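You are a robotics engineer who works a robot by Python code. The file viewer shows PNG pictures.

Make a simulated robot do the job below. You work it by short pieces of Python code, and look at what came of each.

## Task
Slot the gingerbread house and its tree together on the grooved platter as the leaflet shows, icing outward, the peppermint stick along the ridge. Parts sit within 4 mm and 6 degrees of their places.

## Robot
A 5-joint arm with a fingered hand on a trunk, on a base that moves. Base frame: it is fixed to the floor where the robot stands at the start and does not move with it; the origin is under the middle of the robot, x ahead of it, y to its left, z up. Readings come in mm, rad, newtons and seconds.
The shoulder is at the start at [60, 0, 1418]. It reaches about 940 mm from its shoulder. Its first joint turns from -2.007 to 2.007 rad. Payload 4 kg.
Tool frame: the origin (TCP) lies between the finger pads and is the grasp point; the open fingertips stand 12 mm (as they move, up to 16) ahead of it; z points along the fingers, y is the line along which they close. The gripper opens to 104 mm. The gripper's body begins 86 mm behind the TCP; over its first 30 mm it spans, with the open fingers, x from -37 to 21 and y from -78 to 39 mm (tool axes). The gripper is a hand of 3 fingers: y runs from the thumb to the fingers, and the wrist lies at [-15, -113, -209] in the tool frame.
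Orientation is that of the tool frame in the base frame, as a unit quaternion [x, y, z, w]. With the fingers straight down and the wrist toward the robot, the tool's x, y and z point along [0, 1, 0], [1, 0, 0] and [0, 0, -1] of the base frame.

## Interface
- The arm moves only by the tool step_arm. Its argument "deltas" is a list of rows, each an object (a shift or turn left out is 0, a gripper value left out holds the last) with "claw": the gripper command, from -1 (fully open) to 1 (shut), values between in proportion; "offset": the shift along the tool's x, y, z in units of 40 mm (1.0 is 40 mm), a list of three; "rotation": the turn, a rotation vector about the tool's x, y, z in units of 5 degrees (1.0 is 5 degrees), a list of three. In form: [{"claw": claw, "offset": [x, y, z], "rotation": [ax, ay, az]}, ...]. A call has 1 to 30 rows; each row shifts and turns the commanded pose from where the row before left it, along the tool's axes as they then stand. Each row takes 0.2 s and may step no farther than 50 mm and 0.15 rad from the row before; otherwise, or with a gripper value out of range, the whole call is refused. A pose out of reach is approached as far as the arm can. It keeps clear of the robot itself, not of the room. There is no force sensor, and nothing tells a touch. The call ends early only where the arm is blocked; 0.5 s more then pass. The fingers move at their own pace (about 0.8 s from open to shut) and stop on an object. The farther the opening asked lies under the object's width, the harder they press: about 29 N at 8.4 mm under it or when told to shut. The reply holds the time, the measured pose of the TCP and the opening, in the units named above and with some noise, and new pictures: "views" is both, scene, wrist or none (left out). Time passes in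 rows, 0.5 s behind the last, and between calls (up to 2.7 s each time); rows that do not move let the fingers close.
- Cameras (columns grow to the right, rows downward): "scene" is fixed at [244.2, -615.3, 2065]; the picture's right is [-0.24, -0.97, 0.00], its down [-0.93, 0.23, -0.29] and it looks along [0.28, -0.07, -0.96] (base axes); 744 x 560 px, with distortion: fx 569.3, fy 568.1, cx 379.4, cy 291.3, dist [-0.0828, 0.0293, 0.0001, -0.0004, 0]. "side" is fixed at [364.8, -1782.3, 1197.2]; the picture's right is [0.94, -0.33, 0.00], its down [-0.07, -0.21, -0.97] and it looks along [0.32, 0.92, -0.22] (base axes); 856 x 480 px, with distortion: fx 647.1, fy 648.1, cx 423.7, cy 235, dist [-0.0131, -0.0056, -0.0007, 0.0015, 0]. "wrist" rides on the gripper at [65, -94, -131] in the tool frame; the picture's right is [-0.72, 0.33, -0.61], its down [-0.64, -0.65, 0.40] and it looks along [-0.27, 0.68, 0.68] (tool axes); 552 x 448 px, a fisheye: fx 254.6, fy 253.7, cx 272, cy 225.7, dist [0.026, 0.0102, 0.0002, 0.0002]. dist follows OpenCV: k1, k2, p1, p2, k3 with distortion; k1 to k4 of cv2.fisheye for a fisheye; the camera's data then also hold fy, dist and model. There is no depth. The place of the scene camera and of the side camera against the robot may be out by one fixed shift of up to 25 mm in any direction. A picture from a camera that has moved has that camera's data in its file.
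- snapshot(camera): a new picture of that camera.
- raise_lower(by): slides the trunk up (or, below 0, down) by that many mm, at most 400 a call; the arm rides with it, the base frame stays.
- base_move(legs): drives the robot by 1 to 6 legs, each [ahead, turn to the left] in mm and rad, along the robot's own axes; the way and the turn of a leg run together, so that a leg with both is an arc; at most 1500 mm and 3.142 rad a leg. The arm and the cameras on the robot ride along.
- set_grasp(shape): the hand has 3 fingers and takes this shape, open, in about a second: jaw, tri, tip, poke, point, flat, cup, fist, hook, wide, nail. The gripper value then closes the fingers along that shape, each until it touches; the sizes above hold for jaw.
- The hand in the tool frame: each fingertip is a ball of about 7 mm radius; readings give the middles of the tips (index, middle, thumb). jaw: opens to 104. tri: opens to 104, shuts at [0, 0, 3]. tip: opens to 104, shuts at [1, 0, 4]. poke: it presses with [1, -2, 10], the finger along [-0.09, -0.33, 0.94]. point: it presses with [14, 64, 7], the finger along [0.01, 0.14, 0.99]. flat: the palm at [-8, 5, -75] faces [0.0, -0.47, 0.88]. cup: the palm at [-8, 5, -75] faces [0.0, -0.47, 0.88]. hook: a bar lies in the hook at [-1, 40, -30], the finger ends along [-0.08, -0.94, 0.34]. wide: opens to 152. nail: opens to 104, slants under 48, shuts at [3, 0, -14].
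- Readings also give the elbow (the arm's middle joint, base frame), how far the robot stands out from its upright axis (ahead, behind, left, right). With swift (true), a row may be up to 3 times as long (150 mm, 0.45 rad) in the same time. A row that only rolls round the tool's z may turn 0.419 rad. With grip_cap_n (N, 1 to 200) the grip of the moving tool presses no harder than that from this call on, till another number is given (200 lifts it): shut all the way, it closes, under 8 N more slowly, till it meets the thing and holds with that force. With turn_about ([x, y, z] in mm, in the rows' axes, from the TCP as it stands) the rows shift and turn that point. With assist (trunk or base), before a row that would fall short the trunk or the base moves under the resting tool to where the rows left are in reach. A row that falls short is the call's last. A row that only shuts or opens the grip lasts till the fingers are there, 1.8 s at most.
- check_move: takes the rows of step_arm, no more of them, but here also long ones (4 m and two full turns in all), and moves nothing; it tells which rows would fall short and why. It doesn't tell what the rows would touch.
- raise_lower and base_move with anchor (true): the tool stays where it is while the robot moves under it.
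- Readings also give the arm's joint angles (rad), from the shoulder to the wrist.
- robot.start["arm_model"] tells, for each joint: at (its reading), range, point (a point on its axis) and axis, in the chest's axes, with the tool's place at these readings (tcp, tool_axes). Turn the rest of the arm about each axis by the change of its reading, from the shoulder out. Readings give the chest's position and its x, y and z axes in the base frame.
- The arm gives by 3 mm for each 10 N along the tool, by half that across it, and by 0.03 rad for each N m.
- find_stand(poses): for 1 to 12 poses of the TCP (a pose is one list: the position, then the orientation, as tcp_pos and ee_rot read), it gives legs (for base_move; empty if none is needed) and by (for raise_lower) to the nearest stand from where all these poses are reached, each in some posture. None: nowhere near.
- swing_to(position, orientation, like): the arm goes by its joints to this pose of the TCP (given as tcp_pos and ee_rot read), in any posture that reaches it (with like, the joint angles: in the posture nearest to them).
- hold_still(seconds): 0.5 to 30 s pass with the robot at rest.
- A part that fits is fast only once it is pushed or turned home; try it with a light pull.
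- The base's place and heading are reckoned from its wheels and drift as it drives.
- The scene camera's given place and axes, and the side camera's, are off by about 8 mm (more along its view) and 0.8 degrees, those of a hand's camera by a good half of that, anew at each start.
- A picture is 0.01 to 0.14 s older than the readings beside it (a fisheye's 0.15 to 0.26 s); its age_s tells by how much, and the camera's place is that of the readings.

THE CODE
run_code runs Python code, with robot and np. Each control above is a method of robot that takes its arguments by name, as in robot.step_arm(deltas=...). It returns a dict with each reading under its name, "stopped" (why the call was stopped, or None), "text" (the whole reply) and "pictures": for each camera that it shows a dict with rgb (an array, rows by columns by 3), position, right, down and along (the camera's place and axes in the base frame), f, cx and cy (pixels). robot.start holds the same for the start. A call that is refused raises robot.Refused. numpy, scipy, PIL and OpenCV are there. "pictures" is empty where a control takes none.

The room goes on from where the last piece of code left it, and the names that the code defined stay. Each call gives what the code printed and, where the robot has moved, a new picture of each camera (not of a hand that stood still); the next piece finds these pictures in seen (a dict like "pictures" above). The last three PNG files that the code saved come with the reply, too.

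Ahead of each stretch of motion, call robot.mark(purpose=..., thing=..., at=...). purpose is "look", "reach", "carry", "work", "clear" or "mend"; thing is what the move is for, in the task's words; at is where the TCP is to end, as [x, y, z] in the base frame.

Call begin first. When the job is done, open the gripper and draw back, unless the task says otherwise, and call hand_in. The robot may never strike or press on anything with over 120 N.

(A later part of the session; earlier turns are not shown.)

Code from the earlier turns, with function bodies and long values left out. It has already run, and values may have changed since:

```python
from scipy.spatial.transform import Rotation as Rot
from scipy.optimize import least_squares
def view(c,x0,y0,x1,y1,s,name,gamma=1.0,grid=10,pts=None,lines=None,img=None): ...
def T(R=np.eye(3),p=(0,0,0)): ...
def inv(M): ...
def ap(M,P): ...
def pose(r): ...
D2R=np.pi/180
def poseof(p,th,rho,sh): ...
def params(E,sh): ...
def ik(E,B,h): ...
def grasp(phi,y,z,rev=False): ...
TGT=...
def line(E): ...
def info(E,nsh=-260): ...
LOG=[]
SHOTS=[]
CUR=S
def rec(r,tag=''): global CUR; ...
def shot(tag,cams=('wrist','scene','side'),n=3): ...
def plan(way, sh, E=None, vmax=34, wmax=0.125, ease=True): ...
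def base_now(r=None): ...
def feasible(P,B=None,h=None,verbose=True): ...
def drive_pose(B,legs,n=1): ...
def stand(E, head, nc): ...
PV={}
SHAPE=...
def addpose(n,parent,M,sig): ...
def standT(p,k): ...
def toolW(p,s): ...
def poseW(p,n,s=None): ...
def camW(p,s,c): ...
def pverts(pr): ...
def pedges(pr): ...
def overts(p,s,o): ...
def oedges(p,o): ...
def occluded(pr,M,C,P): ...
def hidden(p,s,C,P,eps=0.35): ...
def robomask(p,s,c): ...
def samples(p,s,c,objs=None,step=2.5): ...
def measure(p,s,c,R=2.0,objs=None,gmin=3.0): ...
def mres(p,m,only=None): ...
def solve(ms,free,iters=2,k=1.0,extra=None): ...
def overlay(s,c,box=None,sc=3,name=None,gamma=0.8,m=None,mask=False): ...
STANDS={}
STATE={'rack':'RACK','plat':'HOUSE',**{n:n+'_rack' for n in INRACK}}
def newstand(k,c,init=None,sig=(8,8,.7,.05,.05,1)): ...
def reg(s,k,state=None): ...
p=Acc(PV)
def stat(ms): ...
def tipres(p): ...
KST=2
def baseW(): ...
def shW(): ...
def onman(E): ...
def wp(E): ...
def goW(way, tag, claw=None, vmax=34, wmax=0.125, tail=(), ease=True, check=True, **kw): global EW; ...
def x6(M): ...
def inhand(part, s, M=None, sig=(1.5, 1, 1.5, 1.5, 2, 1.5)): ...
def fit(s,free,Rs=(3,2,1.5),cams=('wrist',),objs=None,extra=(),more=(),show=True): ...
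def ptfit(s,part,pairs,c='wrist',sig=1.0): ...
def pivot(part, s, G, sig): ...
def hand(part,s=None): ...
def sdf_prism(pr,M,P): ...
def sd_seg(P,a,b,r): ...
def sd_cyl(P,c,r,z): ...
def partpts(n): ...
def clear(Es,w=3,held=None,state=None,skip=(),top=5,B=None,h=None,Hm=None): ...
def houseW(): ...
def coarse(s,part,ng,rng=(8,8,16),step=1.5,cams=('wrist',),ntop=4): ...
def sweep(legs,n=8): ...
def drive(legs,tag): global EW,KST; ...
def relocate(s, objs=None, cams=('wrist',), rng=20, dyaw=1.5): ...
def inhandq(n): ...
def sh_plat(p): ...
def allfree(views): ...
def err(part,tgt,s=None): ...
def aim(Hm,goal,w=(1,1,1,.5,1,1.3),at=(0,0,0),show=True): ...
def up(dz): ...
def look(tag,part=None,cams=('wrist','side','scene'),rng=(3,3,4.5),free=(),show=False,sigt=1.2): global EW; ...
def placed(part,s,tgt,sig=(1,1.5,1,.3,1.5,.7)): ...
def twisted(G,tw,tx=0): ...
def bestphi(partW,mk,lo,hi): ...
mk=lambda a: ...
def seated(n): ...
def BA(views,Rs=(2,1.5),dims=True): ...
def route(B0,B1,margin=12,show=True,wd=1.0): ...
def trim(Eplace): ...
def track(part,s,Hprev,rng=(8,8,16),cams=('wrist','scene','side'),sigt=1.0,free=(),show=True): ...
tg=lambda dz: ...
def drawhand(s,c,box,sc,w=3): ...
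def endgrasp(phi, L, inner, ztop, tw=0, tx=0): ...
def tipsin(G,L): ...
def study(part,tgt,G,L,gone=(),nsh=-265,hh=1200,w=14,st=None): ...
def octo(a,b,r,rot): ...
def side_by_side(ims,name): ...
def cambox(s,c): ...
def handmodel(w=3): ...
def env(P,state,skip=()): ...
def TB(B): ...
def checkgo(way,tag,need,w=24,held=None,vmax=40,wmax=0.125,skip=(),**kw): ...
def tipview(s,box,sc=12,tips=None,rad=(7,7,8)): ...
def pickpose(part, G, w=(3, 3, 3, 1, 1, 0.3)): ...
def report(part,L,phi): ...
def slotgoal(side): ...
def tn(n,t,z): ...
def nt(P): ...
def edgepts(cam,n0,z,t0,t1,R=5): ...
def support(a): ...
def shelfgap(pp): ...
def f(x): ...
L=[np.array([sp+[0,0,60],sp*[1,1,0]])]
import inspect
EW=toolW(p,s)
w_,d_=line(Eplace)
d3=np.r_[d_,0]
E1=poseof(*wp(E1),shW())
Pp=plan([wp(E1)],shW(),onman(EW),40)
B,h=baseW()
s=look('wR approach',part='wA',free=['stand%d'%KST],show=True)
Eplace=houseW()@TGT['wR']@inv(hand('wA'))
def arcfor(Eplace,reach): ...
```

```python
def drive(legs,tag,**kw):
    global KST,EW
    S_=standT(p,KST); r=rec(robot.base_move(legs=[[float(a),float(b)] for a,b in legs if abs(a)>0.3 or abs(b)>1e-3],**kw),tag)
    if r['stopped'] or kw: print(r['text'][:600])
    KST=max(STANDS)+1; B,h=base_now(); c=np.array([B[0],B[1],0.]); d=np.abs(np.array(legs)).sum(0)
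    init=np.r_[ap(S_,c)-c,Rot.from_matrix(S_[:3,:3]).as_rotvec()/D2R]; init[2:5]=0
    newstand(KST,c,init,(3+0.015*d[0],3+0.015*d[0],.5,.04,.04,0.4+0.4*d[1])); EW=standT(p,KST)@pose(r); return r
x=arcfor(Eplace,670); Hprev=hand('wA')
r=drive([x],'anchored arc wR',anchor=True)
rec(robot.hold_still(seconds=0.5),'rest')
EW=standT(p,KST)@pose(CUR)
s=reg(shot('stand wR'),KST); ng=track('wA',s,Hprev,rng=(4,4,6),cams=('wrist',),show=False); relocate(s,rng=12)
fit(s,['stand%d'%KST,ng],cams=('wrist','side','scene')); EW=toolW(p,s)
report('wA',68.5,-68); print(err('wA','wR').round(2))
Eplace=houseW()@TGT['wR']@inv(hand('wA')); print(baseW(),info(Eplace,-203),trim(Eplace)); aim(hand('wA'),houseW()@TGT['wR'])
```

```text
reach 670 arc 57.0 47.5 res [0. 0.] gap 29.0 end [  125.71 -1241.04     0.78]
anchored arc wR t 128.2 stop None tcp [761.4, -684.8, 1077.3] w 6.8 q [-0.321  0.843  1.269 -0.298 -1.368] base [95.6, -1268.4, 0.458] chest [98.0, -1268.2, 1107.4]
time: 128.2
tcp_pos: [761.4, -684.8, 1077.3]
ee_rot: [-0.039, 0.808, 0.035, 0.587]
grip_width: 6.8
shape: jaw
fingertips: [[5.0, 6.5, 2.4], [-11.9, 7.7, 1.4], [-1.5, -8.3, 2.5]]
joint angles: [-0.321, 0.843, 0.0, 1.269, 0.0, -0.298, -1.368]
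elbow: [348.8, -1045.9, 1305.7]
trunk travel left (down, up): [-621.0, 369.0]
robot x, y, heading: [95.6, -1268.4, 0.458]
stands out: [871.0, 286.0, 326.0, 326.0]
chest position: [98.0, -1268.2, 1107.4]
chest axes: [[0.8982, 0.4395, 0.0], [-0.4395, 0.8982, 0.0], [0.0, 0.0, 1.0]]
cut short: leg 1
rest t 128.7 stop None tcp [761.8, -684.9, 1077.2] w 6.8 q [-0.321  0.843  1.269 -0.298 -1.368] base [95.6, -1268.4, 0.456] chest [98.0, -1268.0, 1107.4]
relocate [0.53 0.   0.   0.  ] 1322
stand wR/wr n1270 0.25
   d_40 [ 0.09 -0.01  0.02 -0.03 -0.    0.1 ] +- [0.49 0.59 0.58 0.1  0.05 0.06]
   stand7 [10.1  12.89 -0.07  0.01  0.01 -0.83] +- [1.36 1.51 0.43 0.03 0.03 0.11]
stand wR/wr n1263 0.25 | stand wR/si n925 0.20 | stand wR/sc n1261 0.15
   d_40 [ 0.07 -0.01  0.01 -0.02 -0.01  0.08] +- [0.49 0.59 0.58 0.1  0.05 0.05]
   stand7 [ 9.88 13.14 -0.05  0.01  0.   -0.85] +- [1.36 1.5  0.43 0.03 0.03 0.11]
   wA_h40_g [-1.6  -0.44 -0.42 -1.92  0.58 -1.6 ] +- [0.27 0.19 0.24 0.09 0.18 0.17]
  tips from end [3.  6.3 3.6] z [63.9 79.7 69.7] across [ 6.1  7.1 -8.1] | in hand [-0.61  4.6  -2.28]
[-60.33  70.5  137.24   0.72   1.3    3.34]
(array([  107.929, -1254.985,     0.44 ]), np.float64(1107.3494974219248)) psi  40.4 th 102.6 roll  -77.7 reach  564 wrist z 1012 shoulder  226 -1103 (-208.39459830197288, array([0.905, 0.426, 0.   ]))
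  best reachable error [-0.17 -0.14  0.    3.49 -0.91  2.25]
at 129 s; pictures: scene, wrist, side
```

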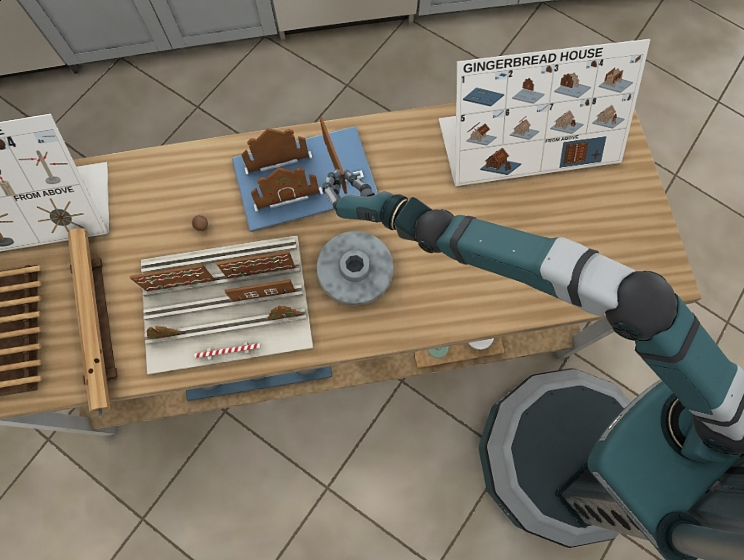

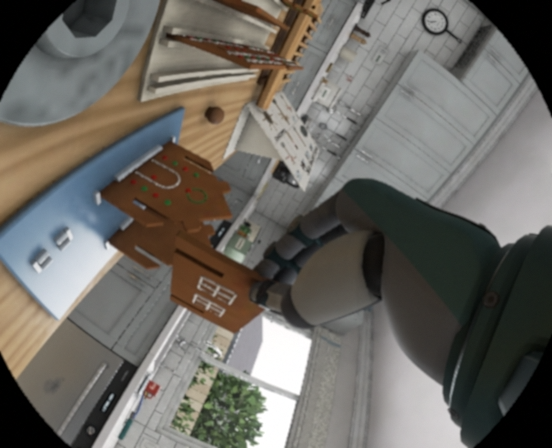

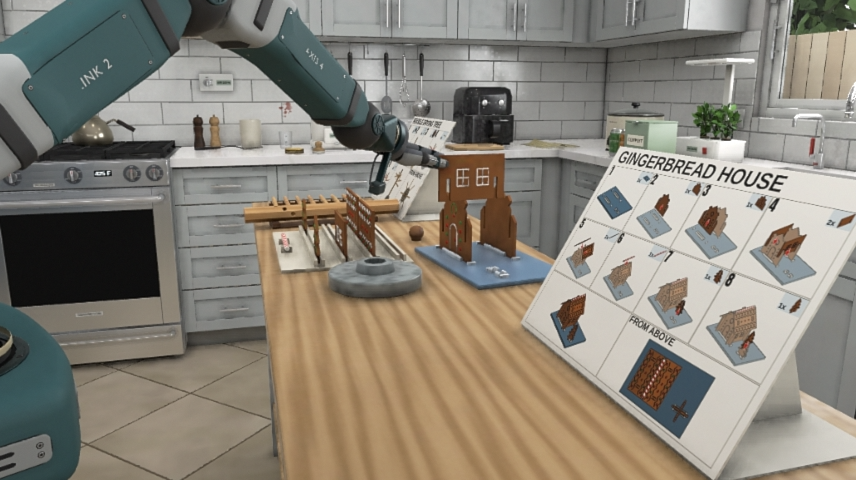

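```python
print(r['text'] if False else '')
for tag,d in LOG[-22:]:
    print('%-22s'%tag,d['time'],d['grip_width'],d['fingertips'],d['stopped'])
print([k for k in LOG[-2][1]], LOG[-2][1].get('cut short'))
for sh_ in SHOTS[-8:]:
    try:
        Gr=inv(inv(toolW(p,sh_))@poseW(p,sh_['state']['wA'],sh_)); print(sh_['id'],sh_['tag'],x6(inv(Gr)@grasp(-68,*Gr[1:3,3]))[3:].round(1),Gr[:3,3].round(1))
    except Exception as e: print(e)
```

```text
firm gF                71.2 5.5 [[5.7, 7.9, 3.3], [-10.8, 7.4, 1.3], [0.9, -7.0, 2.1]] None
hold                   72.7 5.5 [[5.7, 7.9, 3.3], [-10.8, 7.4, 1.3], [0.9, -7.0, 2.1]] None
align gF               74.0 5.5 [[5.7, 7.9, 3.3], [-10.8, 7.4, 1.3], [0.9, -7.0, 2.1]] None
enter gF               75.3 5.5 [[5.7, 7.9, 3.3], [-10.8, 7.4, 1.3], [0.9, -7.0, 2.1]] None
seat gF                76.4 5.5 [[5.7, 7.9, 3.3], [-10.8, 7.4, 1.3], [0.9, -7.0, 2.1]] None
open gF                78.4 24.8 [[6.4, 18.8, 3.8], [-11.3, 18.5, 2.9], [0.6, -19.1, 3.1]] None
up gF                  79.9 24.9 [[6.4, 18.8, 3.8], [-11.3, 18.5, 2.9], [0.6, -19.1, 3.1]] None
arm for wA             84.6 24.9 [[6.4, 18.8, 3.8], [-11.3, 18.5, 2.9], [0.6, -19.1, 3.1]] None
drive4                 89.9 24.9 [[6.4, 18.8, 3.8], [-11.3, 18.5, 2.9], [0.6, -19.1, 3.1]] None
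trunk                  95.2 24.9 [[6.4, 18.8, 3.8], [-11.3, 18.5, 2.9], [0.6, -19.1, 3.1]] None
hold                   95.7 24.9 [[6.4, 18.8, 3.8], [-11.3, 18.5, 2.9], [0.6, -19.1, 3.1]] None
pre wA                 98.1 16.2 [[6.3, 16.5, 4.0], [-11.6, 15.8, 4.4], [0.3, -15.9, 3.0]] None
down wA                99.5 12.0 [[6.3, 14.5, 4.8], [-11.1, 13.8, 4.6], [0.0, -15.7, 2.6]] None
shut wA                100.9 6.5 [[4.3, 9.3, 3.4], [-9.6, 9.4, 2.0], [0.6, -5.5, 1.2]] None
lift wA                102.6 6.5 [[4.9, 8.0, 3.1], [-11.1, 9.3, 3.2], [-0.1, -6.0, 1.2]] None
raise wA               104.9 6.9 [[4.9, 8.0, 3.1], [-10.9, 10.0, 1.4], [-0.1, -6.0, 1.2]] None
draw in wA             107.2 7.1 [[4.9, 8.0, 3.1], [-11.1, 8.9, 2.3], [-0.8, -6.5, 1.0]] None
drive5                 119.9 6.8 [[7.2, 6.9, 3.1], [-11.9, 7.7, 1.4], [1.6, -7.4, 1.7]] None
hold                   120.4 6.8 [[7.2, 6.9, 3.1], [-11.9, 7.7, 1.4], [1.6, -7.4, 1.7]] None
wR approach            123.4 6.8 [[7.2, 6.9, 3.1], [-11.9, 7.7, 1.4], [1.6, -7.4, 1.7]] None
anchored arc wR        128.2 6.8 [[5.0, 6.5, 2.4], [-11.9, 7.7, 1.4], [-1.5, -8.3, 2.5]] None
rest                   128.7 6.8 [[5.0, 6.5, 2.4], [-11.0, 8.2, 0.8], [-1.3, -7.4, 1.4]] None
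['stopped', 'time', 'tcp_pos', 'ee_rot', 'grip_width', 'shape', 'fingertips', 'joint angles', 'elbow', 'trunk travel left (down, up)', 'robot x, y, heading', 'stands out', 'chest position', 'chest axes', 'cut short'] leg 1
33 pre wA [ 1.8 -0.1  5.7] [ 0.3 64.3 93.3]
34 down wA [ 1.9 -0.   5.2] [-0.2 65.  71.2]
35 grip wA [2.6 0.2 3.5] [-1.1 64.3 71. ]
36 lift wA [ 6.1  2.8 -3.6] [-1.8 65.4 69.1]
37 raise wA [ 6.   1.8 -2.6] [-1.6 65.3 68.6]
38 pre stand wR [1.4 3.9 0.1] [-0.8 65.5 70.4]
39 wR approach [ 1.2  4.  -0.6] [-1.1 66.4 70.8]
40 stand wR [-0.6  4.6 -2.3] [-0.6 66.5 69.2]
at 129 s; pictures: none, as the robot has not moved
```

```python
print(r['text'][560:])
print(np.round(np.array(params(EW,shW()))/D2R,2), shW(), np.round(np.array(params(onman(EW),shW()))/D2R,2))
for rr in (640,655,670,685): x=arcfor(Eplace,rr)
B,h=baseW()
for hd in (-45,-20,0,20,30,45):
    for nc in (-265,-285,-310):
        B1=stand(Eplace,hd*D2R,nc); w_,d_=line(Eplace); sh_=B1[:2]+60*np.array([np.cos(B1[2]),np.sin(B1[2])]); rr=np.linalg.norm(w_[:2]-sh_)
        if rr<690:
            print(hd,nc,B1[:2].round(0),'reach %.0f'%rr,end=' ')
            try: route(B,B1,margin=8)
            except Exception as e: print('x')
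```

```text
[ 43.69 103.98 -78.28  -0.08] [  162.22  -1229.443  1107.349] [ 43.67 103.98 -78.28   0.  ]
reach 640 arc 62.6 45.9 res [ 0. -0.] gap -30.0 end [  148.57 -1209.59     1.24]
reach 655 arc 48.1 47.4 res [-0.  0.] gap -21.0 end [  138.62 -1219.79     1.27]
reach 670 arc 33.7 49.2 res [-0. -0.] gap -12.0 end [  129.   -1230.04     1.3 ]
reach 685 arc 19.5 51.4 res [-0.  0.] gap -3.0 end [  119.82 -1240.34     1.34]
-45 -265 [  166. -1076.] reach 587 legs [[-4.0, 60.9], [164.0, -0.2], [65.0, -131.0]] min shelf gap 8 headings -45..86
-45 -285 [  145. -1094.] reach 615 legs [[-17.0, 60.4], [168.0, -5.9], [32.0, -124.7]] min shelf gap 8 headings -45..86
-45 -310 [  118. -1117.] reach 650 legs [[-0.0, -118.5], [-142.0, -0.7], [4.0, 49.0]] min shelf gap 8 headings -94..10
-20 -265 [  165. -1087.] reach 570 legs [[-5.0, 58.9], [139.0, 3.4], [69.0, -107.5]] min shelf gap 8 headings -20..88
-20 -285 [  144. -1105.] reach 597 legs [[-8.0, 58.8], [138.0, 2.1], [39.0, -106.1]] min shelf gap 8 headings -20..86
-20 -310 [  117. -1127.] reach 632 legs [[-31.0, 55.0], [154.0, -1.0], [0.0, -99.2]] min shelf gap 8 headings -20..80
0 -265 [  164. -1105.] reach 566 legs [[-18.0, 54.8], [118.0, 4.8], [75.0, -84.7]] min shelf gap 8 headings 0..85
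0 -285 [  143. -1123.] reach 594 legs [[-34.0, 51.9], [135.0, 3.3], [41.0, -80.4]] min shelf gap 8 headings 0..80
0 -310 [  116. -1146.] reach 629 legs [[-42.0, 50.3], [144.0, 1.9], [1.0, -77.3]] min shelf gap 8 headings 0..77
20 -265 [  162. -1130.] reach 573 legs [[-56.0, 40.5], [118.0, 7.1], [77.0, -52.8]] min shelf gap 8 headings 20..73
20 -285 [  141. -1148.] reach 601 legs [[-53.0, 42.0], [121.0, 6.5], [43.0, -53.7]] min shelf gap 8 headings 20..74
20 -310 [  115. -1171.] reach 636 legs [[-51.0, 43.8], [125.0, 5.7], [2.0, -54.7]] min shelf gap 8 headings 20..75
30 -265 [  161. -1144.] reach 580 legs [[-56.0, 34.4], [102.0, 8.3], [77.0, -37.9]] min shelf gap 8 headings 29..68
30 -285 [  140. -1162.] reach 608 legs [[-59.0, 35.8], [110.0, 7.8], [44.0, -38.8]] min shelf gap 8 headings 30..69
30 -310 [  114. -1185.] reach 643 legs [[-66.0, 37.3], [125.0, 6.4], [2.0, -38.9]] min shelf gap 8 headings 30..69
45 -265 [  160. -1166.] reach 595 legs [[-7.0, 47.9], [111.0, -28.1]] min shelf gap -1 headings 31..73
45 -285 [  139. -1184.] reach 623 legs [[-55.0, 3.4], [3.0, 27.2], [122.0, -10.8]] min shelf gap 19 headings 26..56
45 -310 [  112. -1206.] reach 657 legs [[-75.0, 0.6], [1.0, 26.0], [107.0, -6.9]] min shelf gap 44 headings 25..52
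at 129 s; pictures: none, as the robot has not moved
```

```python
c=camW(p,s,'scene'); B,h=baseW()
aa=np.linspace(0,2*np.pi,49)
def circ(r,z): return np.c_[B[0]+r*np.cos(aa),B[1]+r*np.sin(aa),np.full(49,z)]
hv=np.array([np.cos(B[2]),np.sin(B[2]),0]); lv=np.array([-hv[1],hv[0],0]); B3=np.r_[B[:2],0]
o=view(c,400,300,744,560,3.5,'/tmp/b.png',gamma=0.7,lines=[(circ(287,0),(0,255,0)),(circ(287,250),(255,0,0)),(np.array([B3+326*lv+80*hv+[0,0,80],B3+326*lv-80*hv+[0,0,80]]),(255,255,0))])
for w in [(1,1,1,5,5,1),(1,1,1,.5,5,1.3),(1,1,1,5,.5,1.3)]: aim(hand('wA'),houseW()@TGT['wR'],w=w)
```

```text
best reachable error [-0.14 -0.12  0.    0.02 -0.03  3.2 ]
  best reachable error [-0.18 -0.15  0.    3.73 -0.04  2.41]
  best reachable error [-0.19 -0.16  0.    0.03 -3.46  2.42]
at 129 s; pictures: b.png
```

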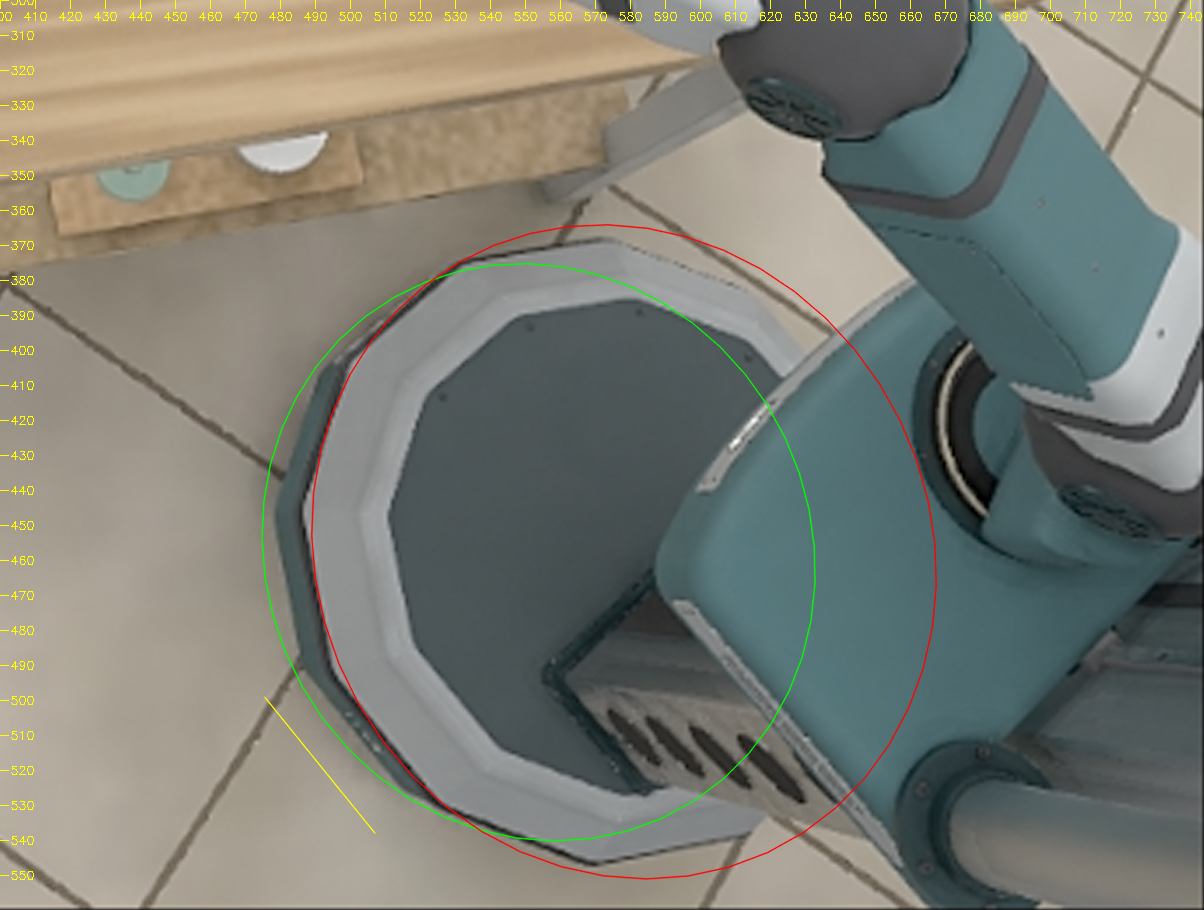

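```python
ims=[]
for k in (40,36,25,12):
    sk=[a for a in SHOTS if a['id']==k][0]; c=camW(p,sk,'scene'); print(k,sk['tag'],[q for q in sk.keys()])
c=camW(p,s,'scene')
L=[(np.array([B3+326*lv+80*hv+[0,0,z],B3+326*lv-80*hv+[0,0,z]]),(255,255,0)) for z in (80,400,700,1000)]+[(np.array([B3-326*lv+80*hv+[0,0,z],B3-326*lv-80*hv+[0,0,z]]),(0,255,255)) for z in (80,400,700)]
o1=view(c,0,0,744,560,1,None,gamma=0.8,lines=L,grid=0)
o2=view(camW(p,SHOTS[25],'scene'),0,0,744,560,1,None,gamma=0.8,grid=0)
side_by_side([o1,o2],'/tmp/b.png')
side_by_side([view(camW(p,SHOTS[k],'side'),0,0,856,480,1,None,gamma=0.8,grid=0) for k in (0,36)],'/tmp/b2.png')
print([(t,d['stands out'],d['chest position'][2]) for t,d in LOG[::8]])
```

```text
40 stand wR ['tag', 'r', 'E', 'i', 'wrist', 'scene', 'side', 'id', 'stand', 'state', 'Ef', 'sh']
36 lift wA ['tag', 'r', 'E', 'i', 'wrist', 'scene', 'side', 'id', 'stand', 'state', 'Ef', 'sh']
25 align gF ['tag', 'r', 'E', 'i', 'wrist', 'scene', 'side', 'id', 'stand', 'state', 'Ef', 'sh']
Traceback (most recent call last):
  File "code80", line 3, in <module>
    sk=[a for a in SHOTS if a['id']==k][0]; c=camW(p,sk,'scene'); print(k,sk['tag'],[q for q in sk.keys()])
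                                              ~~~~^^^^^^^^^^^^^^
KeyError: 'scene'
at 129 s; pictures: none, as the robot has not moved
```

```python
c=camW(p,s,'scene')
L=[(np.array([B3+326*lv+80*hv+[0,0,z],B3+326*lv-80*hv+[0,0,z]]),(255,255,0)) for z in (80,400,700,1000)]+[(np.array([B3-326*lv+80*hv+[0,0,z],B3-326*lv-80*hv+[0,0,z]]),(0,255,255)) for z in (80,400,700)]
o1=view(c,0,0,744,560,1,None,gamma=0.8,lines=L,grid=0)
o2=view(camW(p,SHOTS[25],'scene'),0,0,744,560,1,None,gamma=0.8,grid=0)
side_by_side([o1,o2],'/tmp/b.png')
side_by_side([view(camW(p,SHOTS[k],'side'),0,0,856,480,1,None,gamma=0.8,grid=0) for k in (25,38)],'/tmp/b2.png')
print([(t,d['stands out'],d['chest position'][2]) for t,d in LOG[::8]])
```

```text
[('up', [454.0, 286.0, 326.0, 326.0], 1416.6), ('down gB', [764.0, 286.0, 326.0, 326.0], 1418.3), ('hold', [662.0, 286.0, 326.0, 326.0], 1418.5), ('shut gF', [454.0, 286.0, 432.0, 326.0], 1418.5), ('hold', [286.0, 286.0, 765.0, 326.0], 1417.3), ('trunk', [687.0, 286.0, 544.0, 326.0], 1108.2), ('drive5', [456.0, 286.0, 468.0, 326.0], 1108.1)]
at 129 s; pictures: b.png, b2.png
```

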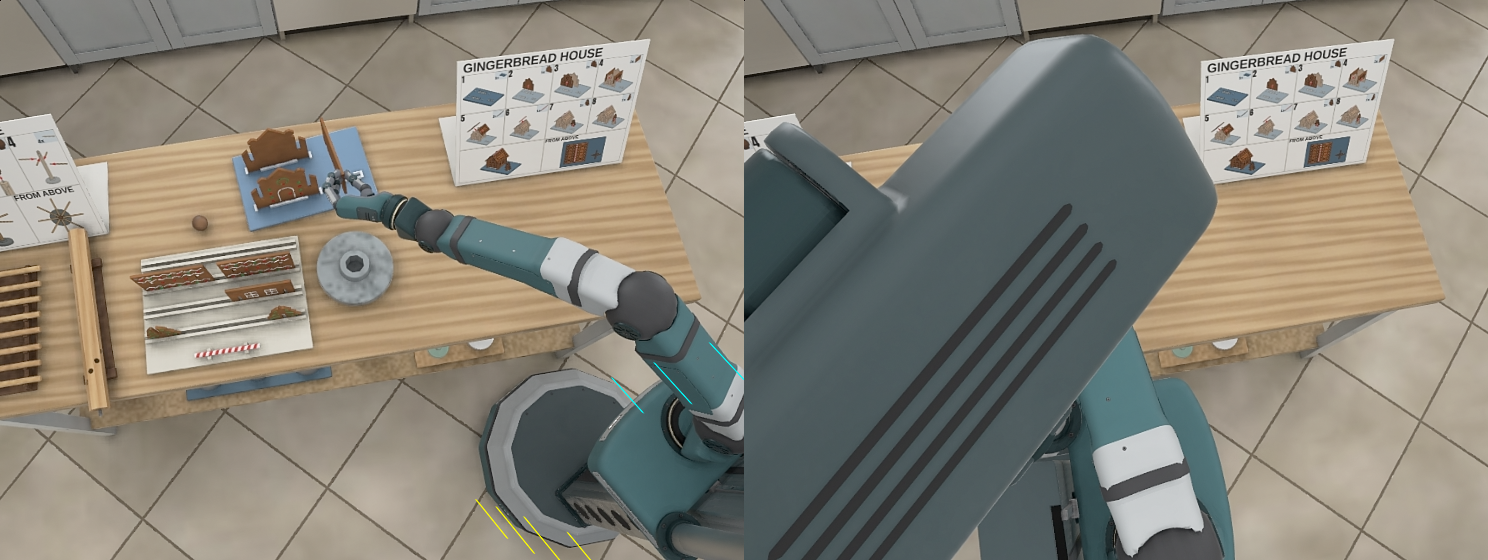

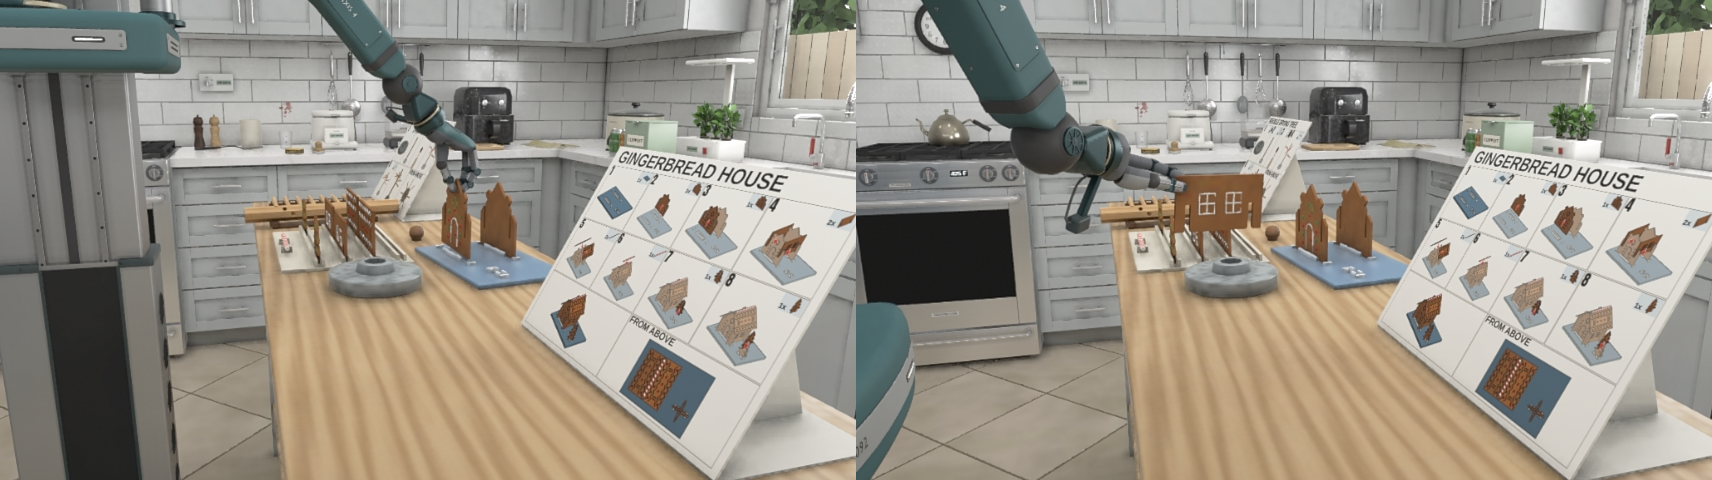

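```python
def support(a): return 287+0*np.asarray(a)
Hm=hand('wA'); Eg=aim(Hm,houseW()@TGT['wR'],w=(1,1,1,2,2,1))
w_,d_=line(Eg); print('r',np.linalg.norm(w_[:2]-shW()[:2]),'wrist z',w_[2])
B,h=baseW()
for hh in (1107,1070,1040): print(hh,np.linalg.norm(w_-np.r_[shW()[:2],hh]).round(1),ik(Eg,B,hh)[0].round(2)); clear([Eg],w=6,held='wA',B=B,h=hh,skip=('gF','gB','plat'))
print(PV['gable'].round(2),PV['plat'].round(2) if 'plat' in PV else [k for k in PV if not k.startswith('d_')][:60])
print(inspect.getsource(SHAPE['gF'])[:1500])
```

```text
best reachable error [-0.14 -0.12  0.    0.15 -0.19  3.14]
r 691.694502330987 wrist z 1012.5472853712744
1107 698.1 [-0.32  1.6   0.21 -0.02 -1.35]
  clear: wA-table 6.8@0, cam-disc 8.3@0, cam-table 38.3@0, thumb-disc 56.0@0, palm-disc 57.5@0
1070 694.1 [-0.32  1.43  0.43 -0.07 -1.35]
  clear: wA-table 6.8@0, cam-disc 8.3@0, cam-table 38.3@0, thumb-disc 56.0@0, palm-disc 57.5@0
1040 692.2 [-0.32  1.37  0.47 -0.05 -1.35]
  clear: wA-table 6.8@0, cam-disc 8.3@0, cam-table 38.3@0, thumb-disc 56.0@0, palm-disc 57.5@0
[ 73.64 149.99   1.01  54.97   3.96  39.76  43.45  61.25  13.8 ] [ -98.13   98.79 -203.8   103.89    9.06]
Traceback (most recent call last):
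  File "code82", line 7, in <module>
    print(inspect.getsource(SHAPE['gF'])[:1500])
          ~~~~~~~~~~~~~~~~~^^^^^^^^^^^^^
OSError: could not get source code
at 129 s; pictures: none, as the robot has not moved
```

```python
def afterdrive(tag,part,Hprev,rng=12,cams=('wrist','side','scene'),hr=(4,4,6),objs=None):
    global EW,s,ng
    EW=standT(p,KST)@pose(CUR); s=reg(shot(tag),KST); fr=['stand%d'%KST]
    if part: ng=track(part,s,Hprev,rng=hr,cams=('wrist',),show=False); fr.append(ng)
    relocate(s,objs=objs,rng=rng); fit(s,fr,cams=cams); EW=toolW(p,s); return s
Hprev=hand('wA')
r=drive([[24,11*D2R]],'closer wR',anchor=True)
s=afterdrive('closer wR','wA',Hprev,rng=6)
report('wA',68.5,-68); print(err('wA','wR').round(2))
Eg=aim(hand('wA'),houseW()@TGT['wR'],w=(1,1,1,2,2,1)); print(baseW(),'r',np.linalg.norm(line(Eg)[0]-shW()))
```

```text
closer wR t 131.4 stop None tcp [763.1, -688.4, 1077.6] w 6.8 q [-0.12   0.768  1.408 -0.361 -1.368] base [114.7, -1254.1, 0.644] chest [117.0, -1255.5, 1109.5]
time: 131.4
tcp_pos: [763.1, -688.4, 1077.6]
ee_rot: [-0.035, 0.809, 0.033, 0.586]
grip_width: 6.8
shape: jaw
fingertips: [[5.0, 6.5, 2.4], [-11.0, 8.2, 0.8], [-1.3, -7.4, 1.4]]
joint angles: [-0.12, 0.768, 0.0, 1.408, 0.0, -0.361, -1.368]
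elbow: [356.2, -1035.8, 1326.8]
trunk travel left (down, up): [-621.0, 369.0]
robot x, y, heading: [114.7, -1254.1, 0.644]
stands out: [879.0, 286.0, 326.0, 326.0]
chest position: [117.0, -1255.5, 1109.5]
chest axes: [[0.7983, 0.6022, -0.0001], [-0.6022, 0.7983, 0.0], [0.0001, 0.0001, 1.0]]
relocate [0.51 0.   0.   0.  ] 1321
closer wR/wr n1266 0.24
   d_41 [-0.12  0.01 -0.    0.01  0.14 -0.1 ] +- [0.49 0.59 0.58 0.1  0.05 0.06]
   stand8 [11.17 13.15  0.08 -0.01  0.01 -0.64] +- [1.3  1.43 0.43 0.03 0.03 0.11]
closer wR/wr n1251 0.24 | closer wR/si n918 0.19 | closer wR/sc n1265 0.15
   d_41 [ 0.04  0.    0.04 -0.01  0.08 -0.02] +- [0.48 0.59 0.58 0.1  0.05 0.05]
   stand8 [10.77 13.06 -0.03 -0.    0.01 -0.65] +- [1.3  1.42 0.43 0.03 0.03 0.11]
   wA_h41_g [ 0.03 -0.29 -0.13 -0.02  0.32 -0.06] +- [0.3  0.2  0.25 0.09 0.2  0.18]
  tips from end [3.1 6.4 3.7] z [63.9 79.7 69.7] across [ 6.3  7.4 -7.8] | in hand [-0.63  4.92 -2.34]
[-60.13  71.55 136.85   1.12   1.37   3.12]
  best reachable error [-0.13 -0.11  0.    0.14 -0.17  2.83]
(array([  128.032, -1242.343,     0.635]), np.float64(1109.4682645826213)) r 673.373775263769
at 131 s; pictures: scene, wrist, side
```

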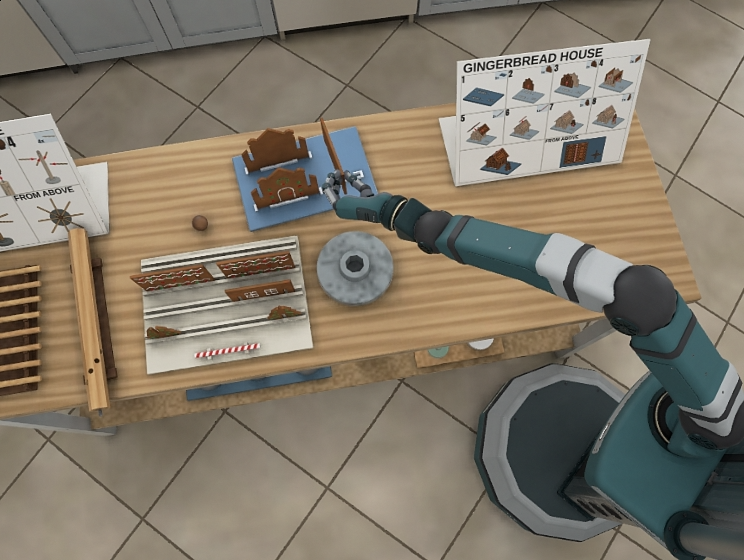

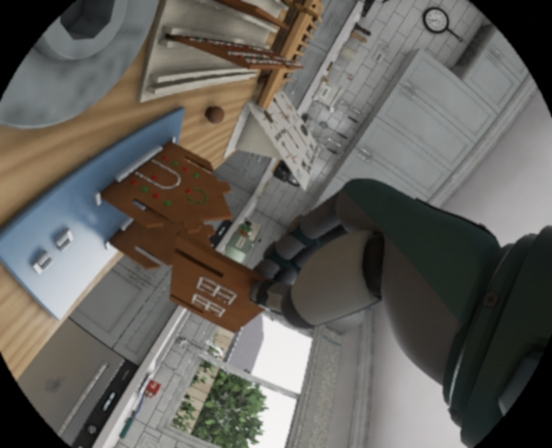

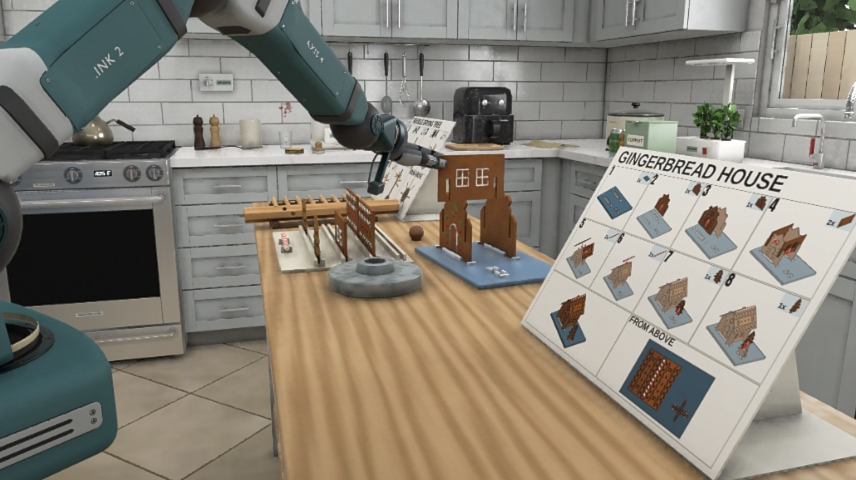

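```python
def errH(part,tgt,pts,s=None):
    # offsets of part points from their places, house axes
    s=s or SHOTS[-1]; A=inv(houseW())@poseW(p,s['state'][part],s); return (ap(A,pts)-ap(TGT[tgt],pts))
def goalH(tgt,d=(0,0,0)): return houseW()@T(p=d)@TGT[tgt]
WP=np.array([[0,50,42.3],[0,-50,42.3],[0,50,0],[0,-50,0]]); print(ap(TGT['wR'],WP).round(1))
E1=aim(hand('wA'),goalH('wR',(0,-8,103)),w=(3,3,3,2,2,1),at=(0,0,20))
Em=aim(hand('wA'),goalH('wR',(-14,-22,116)),w=(3,3,3,2,2,1),at=(0,0,20),show=False)
r=checkgo([Em,E1],'over wR',4,w=6,held='wA',vmax=30,tail=[None,None])
s=look('over wR',part='wA',free=['stand%d'%KST],show=True)
report('wA',68.5,-68); print(err('wA','wR').round(2)); print(errH('wA','wR',WP).round(2))
overlay(s,'wrist',(80,130,300,350),4,'/tmp/o1.png')
```

```text
[[-49.9 -53.8  42.3]
 [ 50.1 -54.2  42.3]
 [-49.9 -53.8   0. ]
 [ 50.1 -54.2   0. ]]
  best reachable error [-0.01 -0.01  0.    0.11 -0.14  2.47]
  clear: wA-gB 5.0@4, wA-gF 9.2@4, index-gF 35.7@4, thumb-gF 49.0@4, middle-gF 49.6@4
rows 5 joint margins [1.84 1.12 0.83 1.66 1.64] max wrist dist 661 off 0.00 deg
over wR t 132.9 stop None tcp [829.5, -633.0, 1042.1] w 7.1 q [-0.112  1.115  0.874 -0.204 -1.354] base [114.7, -1254.1, 0.644] chest [116.9, -1255.5, 1109.5]
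  reading - plan (tool axes) mm [ 0.5 -1.1 -0.2] deg [-0.01 -0.01 -0.04] tips [[5.0, 6.5, 2.4], [-11.0, 8.2, 0.8], [-1.3, -7.4, 1.4]]
over wR/wr n1233 0.25 | over wR/si n901 0.20 | over wR/sc n1222 0.15
   d_42 [ 0.07  0.01  0.02 -0.01  0.16  0.06] +- [0.49 0.59 0.58 0.1  0.05 0.05]
   wA_h42_g [-0.5   0.28 -0.28 -0.05  0.74 -0.36] +- [0.25 0.19 0.25 0.09 0.17 0.16]
   stand8 [10.13 13.23 -0.05  0.    0.02 -0.74] +- [1.32 1.47 0.43 0.03 0.03 0.1 ]
  tool against plan [ 0.81 -0.77  0.16 -0.    0.19  0.05] d [ 0.07  0.01  0.02 -0.01  0.16  0.06]
  tips from end [3.4 6.4 3.8] z [63.4 79.2 69.1] across [ 6.1  7.1 -8.1] | in hand [-0.68  5.66 -2.7 ]
[ -9.83   0.9  101.59   1.04   0.13   2.56]
[[ -0.12 -11.95 102.49]
 [ -0.21  -7.48 100.67]
 [ -0.88 -12.05 102.5 ]
 [ -0.98  -7.59 100.68]]
at 133 s; pictures: scene, wrist, side, o1.png
```

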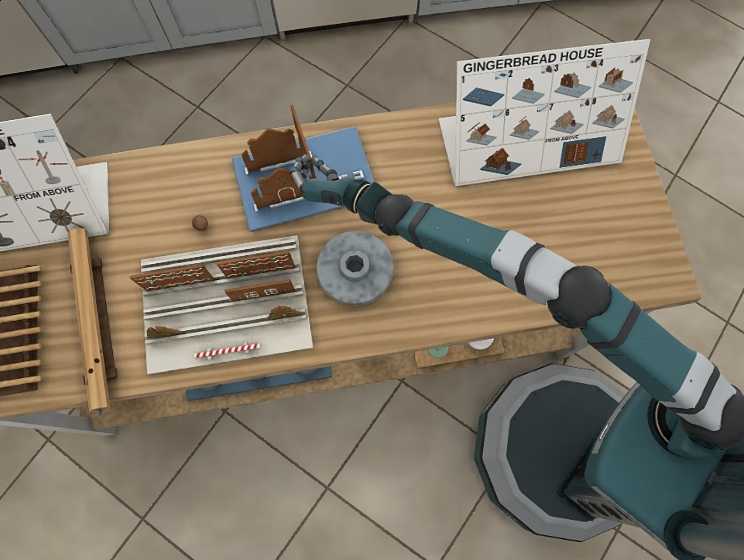

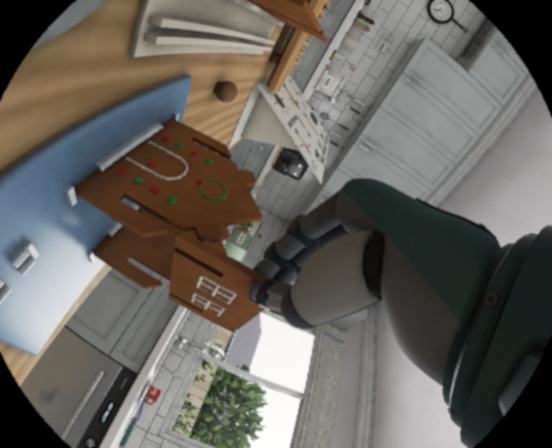

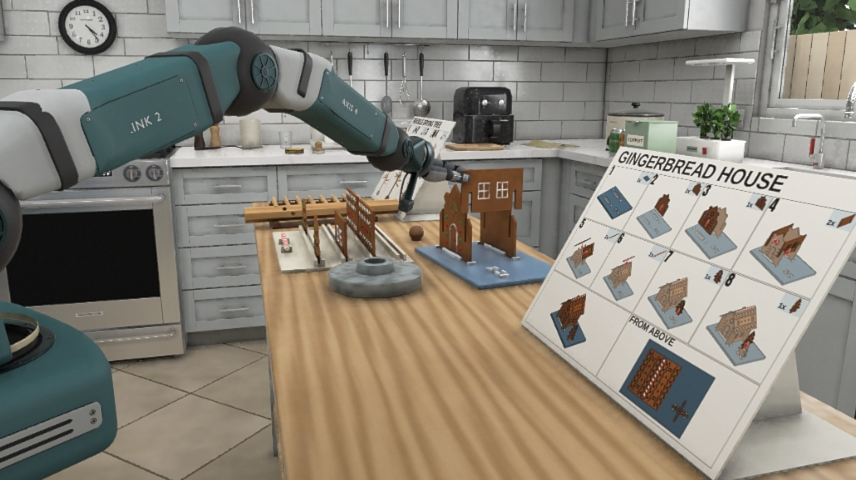

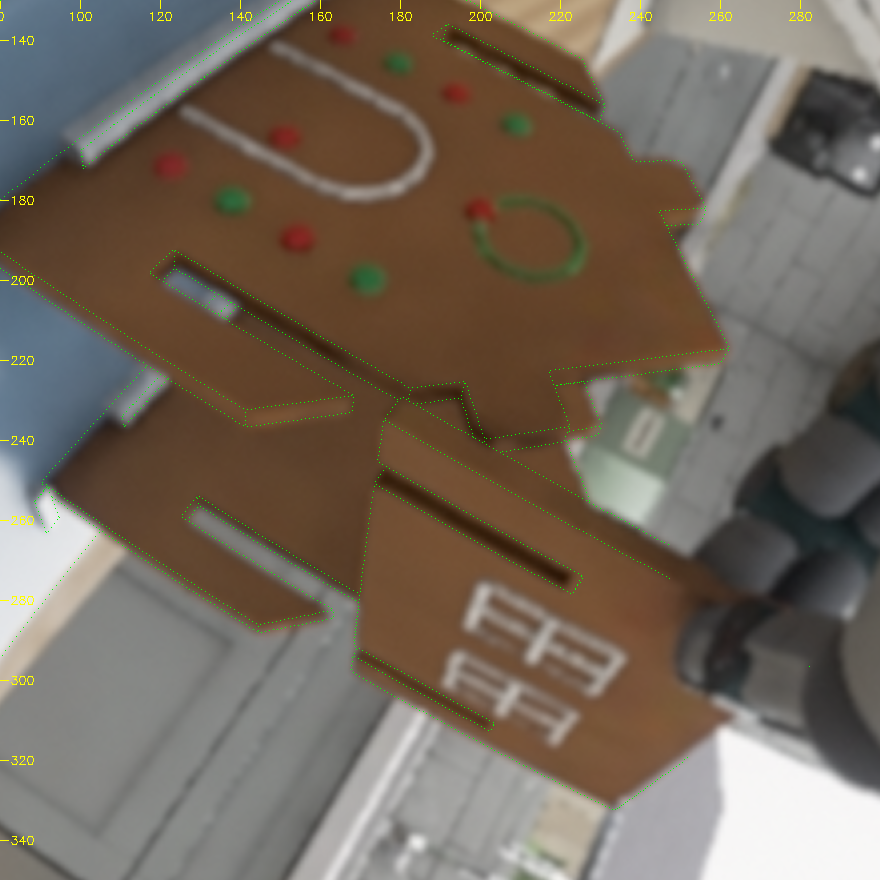

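```python
E1=aim(hand('wA'),goalH('wR',(0,-4.2,96)),w=(3,3,3,2,2,1),at=(0,0,10))
r=checkgo([E1],'align wR',0.5,w=6,held='wA',vmax=8,tail=[None,None])
s=look('align wR',part='wA',free=['stand%d'%KST],show=True)
report('wA',68.5,-68); print(err('wA','wR').round(2)); print(errH('wA','wR',WP).round(2))
for g in ('gF','gB'): print(g,(ap(inv(houseW())@poseW(p,STATE[g]),[[0,55,90],[0,-55,90]])).round(2))
side_by_side([overlay(s,'side',(420,150,560,280),6,None),overlay(s,'scene',(240,90,370,220),6,None)],'/tmp/o1.png')
```

```text
best reachable error [-0.01 -0.01  0.    0.12 -0.15  2.82]
  clear: wA-gB 1.7@2, wA-gF 5.6@2, index-gF 27.9@2, thumb-gF 41.3@2, middle-gF 41.7@2
rows 3 joint margins [1.84 1.44 0.82 1.78 1.64] max wrist dist 663 off 0.00 deg
align wR t 134.0 stop None tcp [829.0, -627.4, 1035.6] w 7.1 q [-0.117  1.14   0.853 -0.223 -1.361] base [114.7, -1254.1, 0.644] chest [117.1, -1255.3, 1109.5]
  reading - plan (tool axes) mm [-0.5  0.3 -0.3] deg [-0.01 -0.04 -0.04] tips [[5.0, 6.5, 2.4], [-11.0, 8.2, 0.8], [-1.3, -7.4, 1.4]]
align wR/wr n1216 0.23 | align wR/si n888 0.20 | align wR/sc n1245 0.14
   d_43 [-0.06 -0.01 -0.   -0.05  0.02  0.08] +- [0.49 0.59 0.59 0.1  0.05 0.05]
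   wA_h43_g [-0.16  0.29  0.44  0.27 -0.08 -0.08] +- [0.26 0.18 0.25 0.09 0.18 0.16]
   stand8 [10.59 12.64  0.04  0.01  0.   -0.66] +- [1.33 1.47 0.43 0.03 0.03 0.1 ]
  tool against plan [-0.6   0.6   0.19 -0.05 -0.03  0.03] d [-0.06 -0.01 -0.   -0.05  0.02  0.08]
  tips from end [2.9 5.9 3.4] z [63.4 79.2 69.1] across [ 5.8  6.8 -8.3] | in hand [-0.4   5.59 -2.77]
[-3.26 -0.14 97.22 -0.   -0.04  2.7 ]
[[ 0.17 -5.65 97.22]
 [ 0.08 -0.93 97.23]
 [ 0.17 -5.61 97.22]
 [ 0.08 -0.9  97.23]]
gF [[-48.67  56.13  90.  ]
 [-49.59 -53.87  90.  ]]
gB [[ 50.04 -54.23  90.  ]
 [ 50.01  55.77  90.  ]]
at 134 s; pictures: scene, wrist, side, o1.png
```

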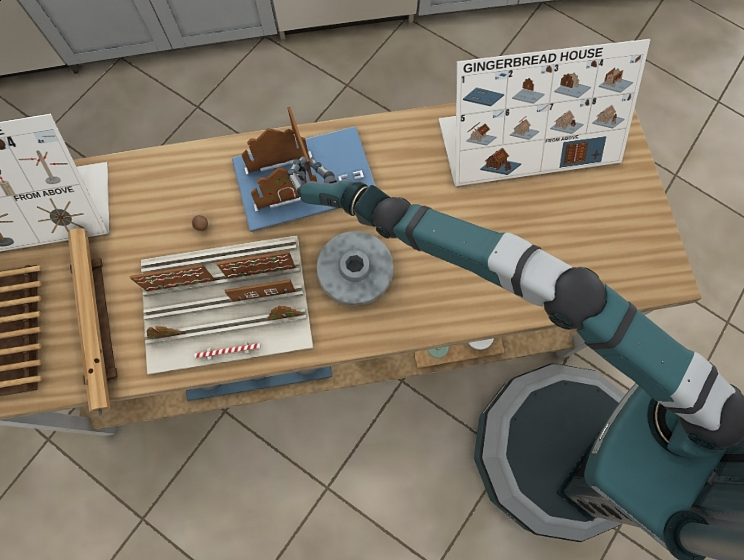

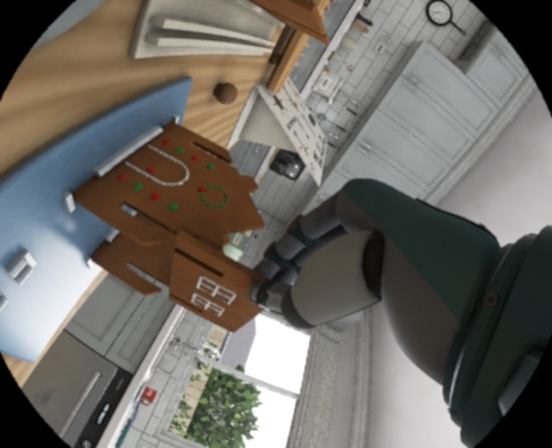

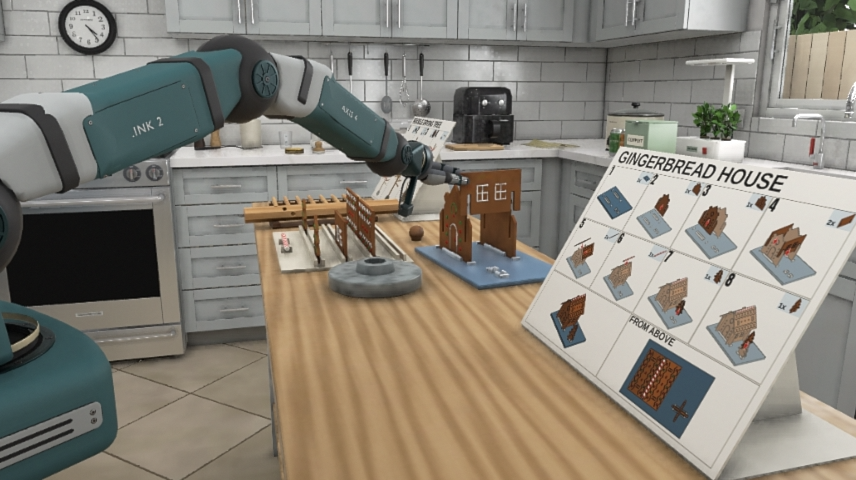

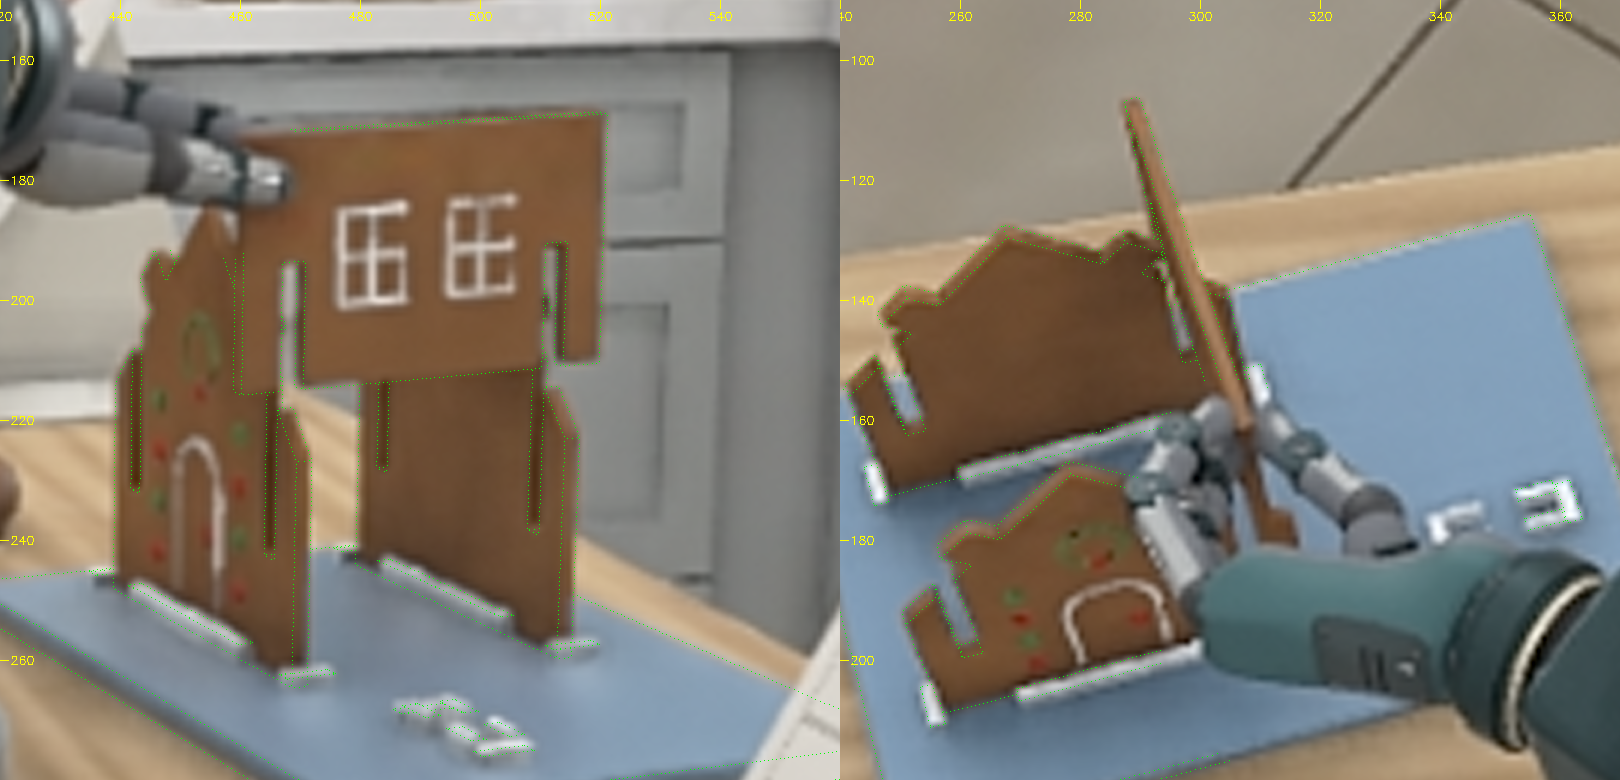

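```python
def dH(d): return T(p=houseW()[:3,:3]@np.array(d,float))
E1=dH([0,-0.6,-41.5])@EW
r=checkgo([E1],'lower wR',-0.3,w=6,held='wA',vmax=8,tail=[None,None])
s=look('lower wR',part='wA',free=['stand%d'%KST],show=True)
report('wA',68.5,-68); print(err('wA','wR').round(2)); print(errH('wA','wR',WP).round(2))
side_by_side([overlay(s,'side',(420,150,560,280),6,None),overlay(s,'wrist',(90,150,290,345),4,None)],'/tmp/o1.png')
```

```text
clear: wA-gB 1.0@6, wA-gF 1.2@6, index-gF 6.1@6, middle-gF 8.9@6, thumb-gF 16.3@6
rows 7 joint margins [1.84 1.46 0.8  1.73 1.64] max wrist dist 665 off 0.00 deg
lower wR t 135.9 stop None tcp [829.9, -627.9, 994.6] w 7.1 q [-0.117  1.21   0.84  -0.279 -1.361] base [114.7, -1254.1, 0.644] chest [117.0, -1255.4, 1109.5]
  reading - plan (tool axes) mm [-0.6 -0.3  0.2] deg [-0.1  -0.09 -0.01] tips [[5.0, 6.5, 2.4], [-11.0, 8.2, 0.8], [-1.3, -7.4, 1.4]]
lower wR/wr n1194 0.28 | lower wR/si n829 0.20 | lower wR/sc n1243 0.14
   d_44 [ 0.27  0.01  0.06 -0.    0.22  0.09] +- [0.49 0.59 0.59 0.1  0.04 0.05]
   wA_h44_g [ 0.07 -0.5  -0.94 -0.1   0.09  0.07] +- [0.26 0.19 0.29 0.11 0.19 0.2 ]
   stand8 [ 9.53 13.52 -0.19 -0.01  0.04 -0.77] +- [1.32 1.47 0.43 0.03 0.03 0.1 ]
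  tool against plan [-0.53  0.34  0.08 -0.02  0.11  0.05] d [ 0.27  0.01  0.06 -0.    0.22  0.09]
  tips from end [3.8 6.8 4.3] z [63.2 79.  68.9] across [ 6.3  7.3 -7.8] | in hand [-0.51  5.68 -2.7 ]
[-4.24 -0.01 55.19  0.23 -0.17  2.63]
[[ 0.21 -6.66 55.39]
 [ 0.12 -2.06 54.99]
 [ 0.04 -6.54 55.39]
 [-0.05 -1.94 54.99]]
at 136 s; pictures: scene, wrist, side, o1.png
```

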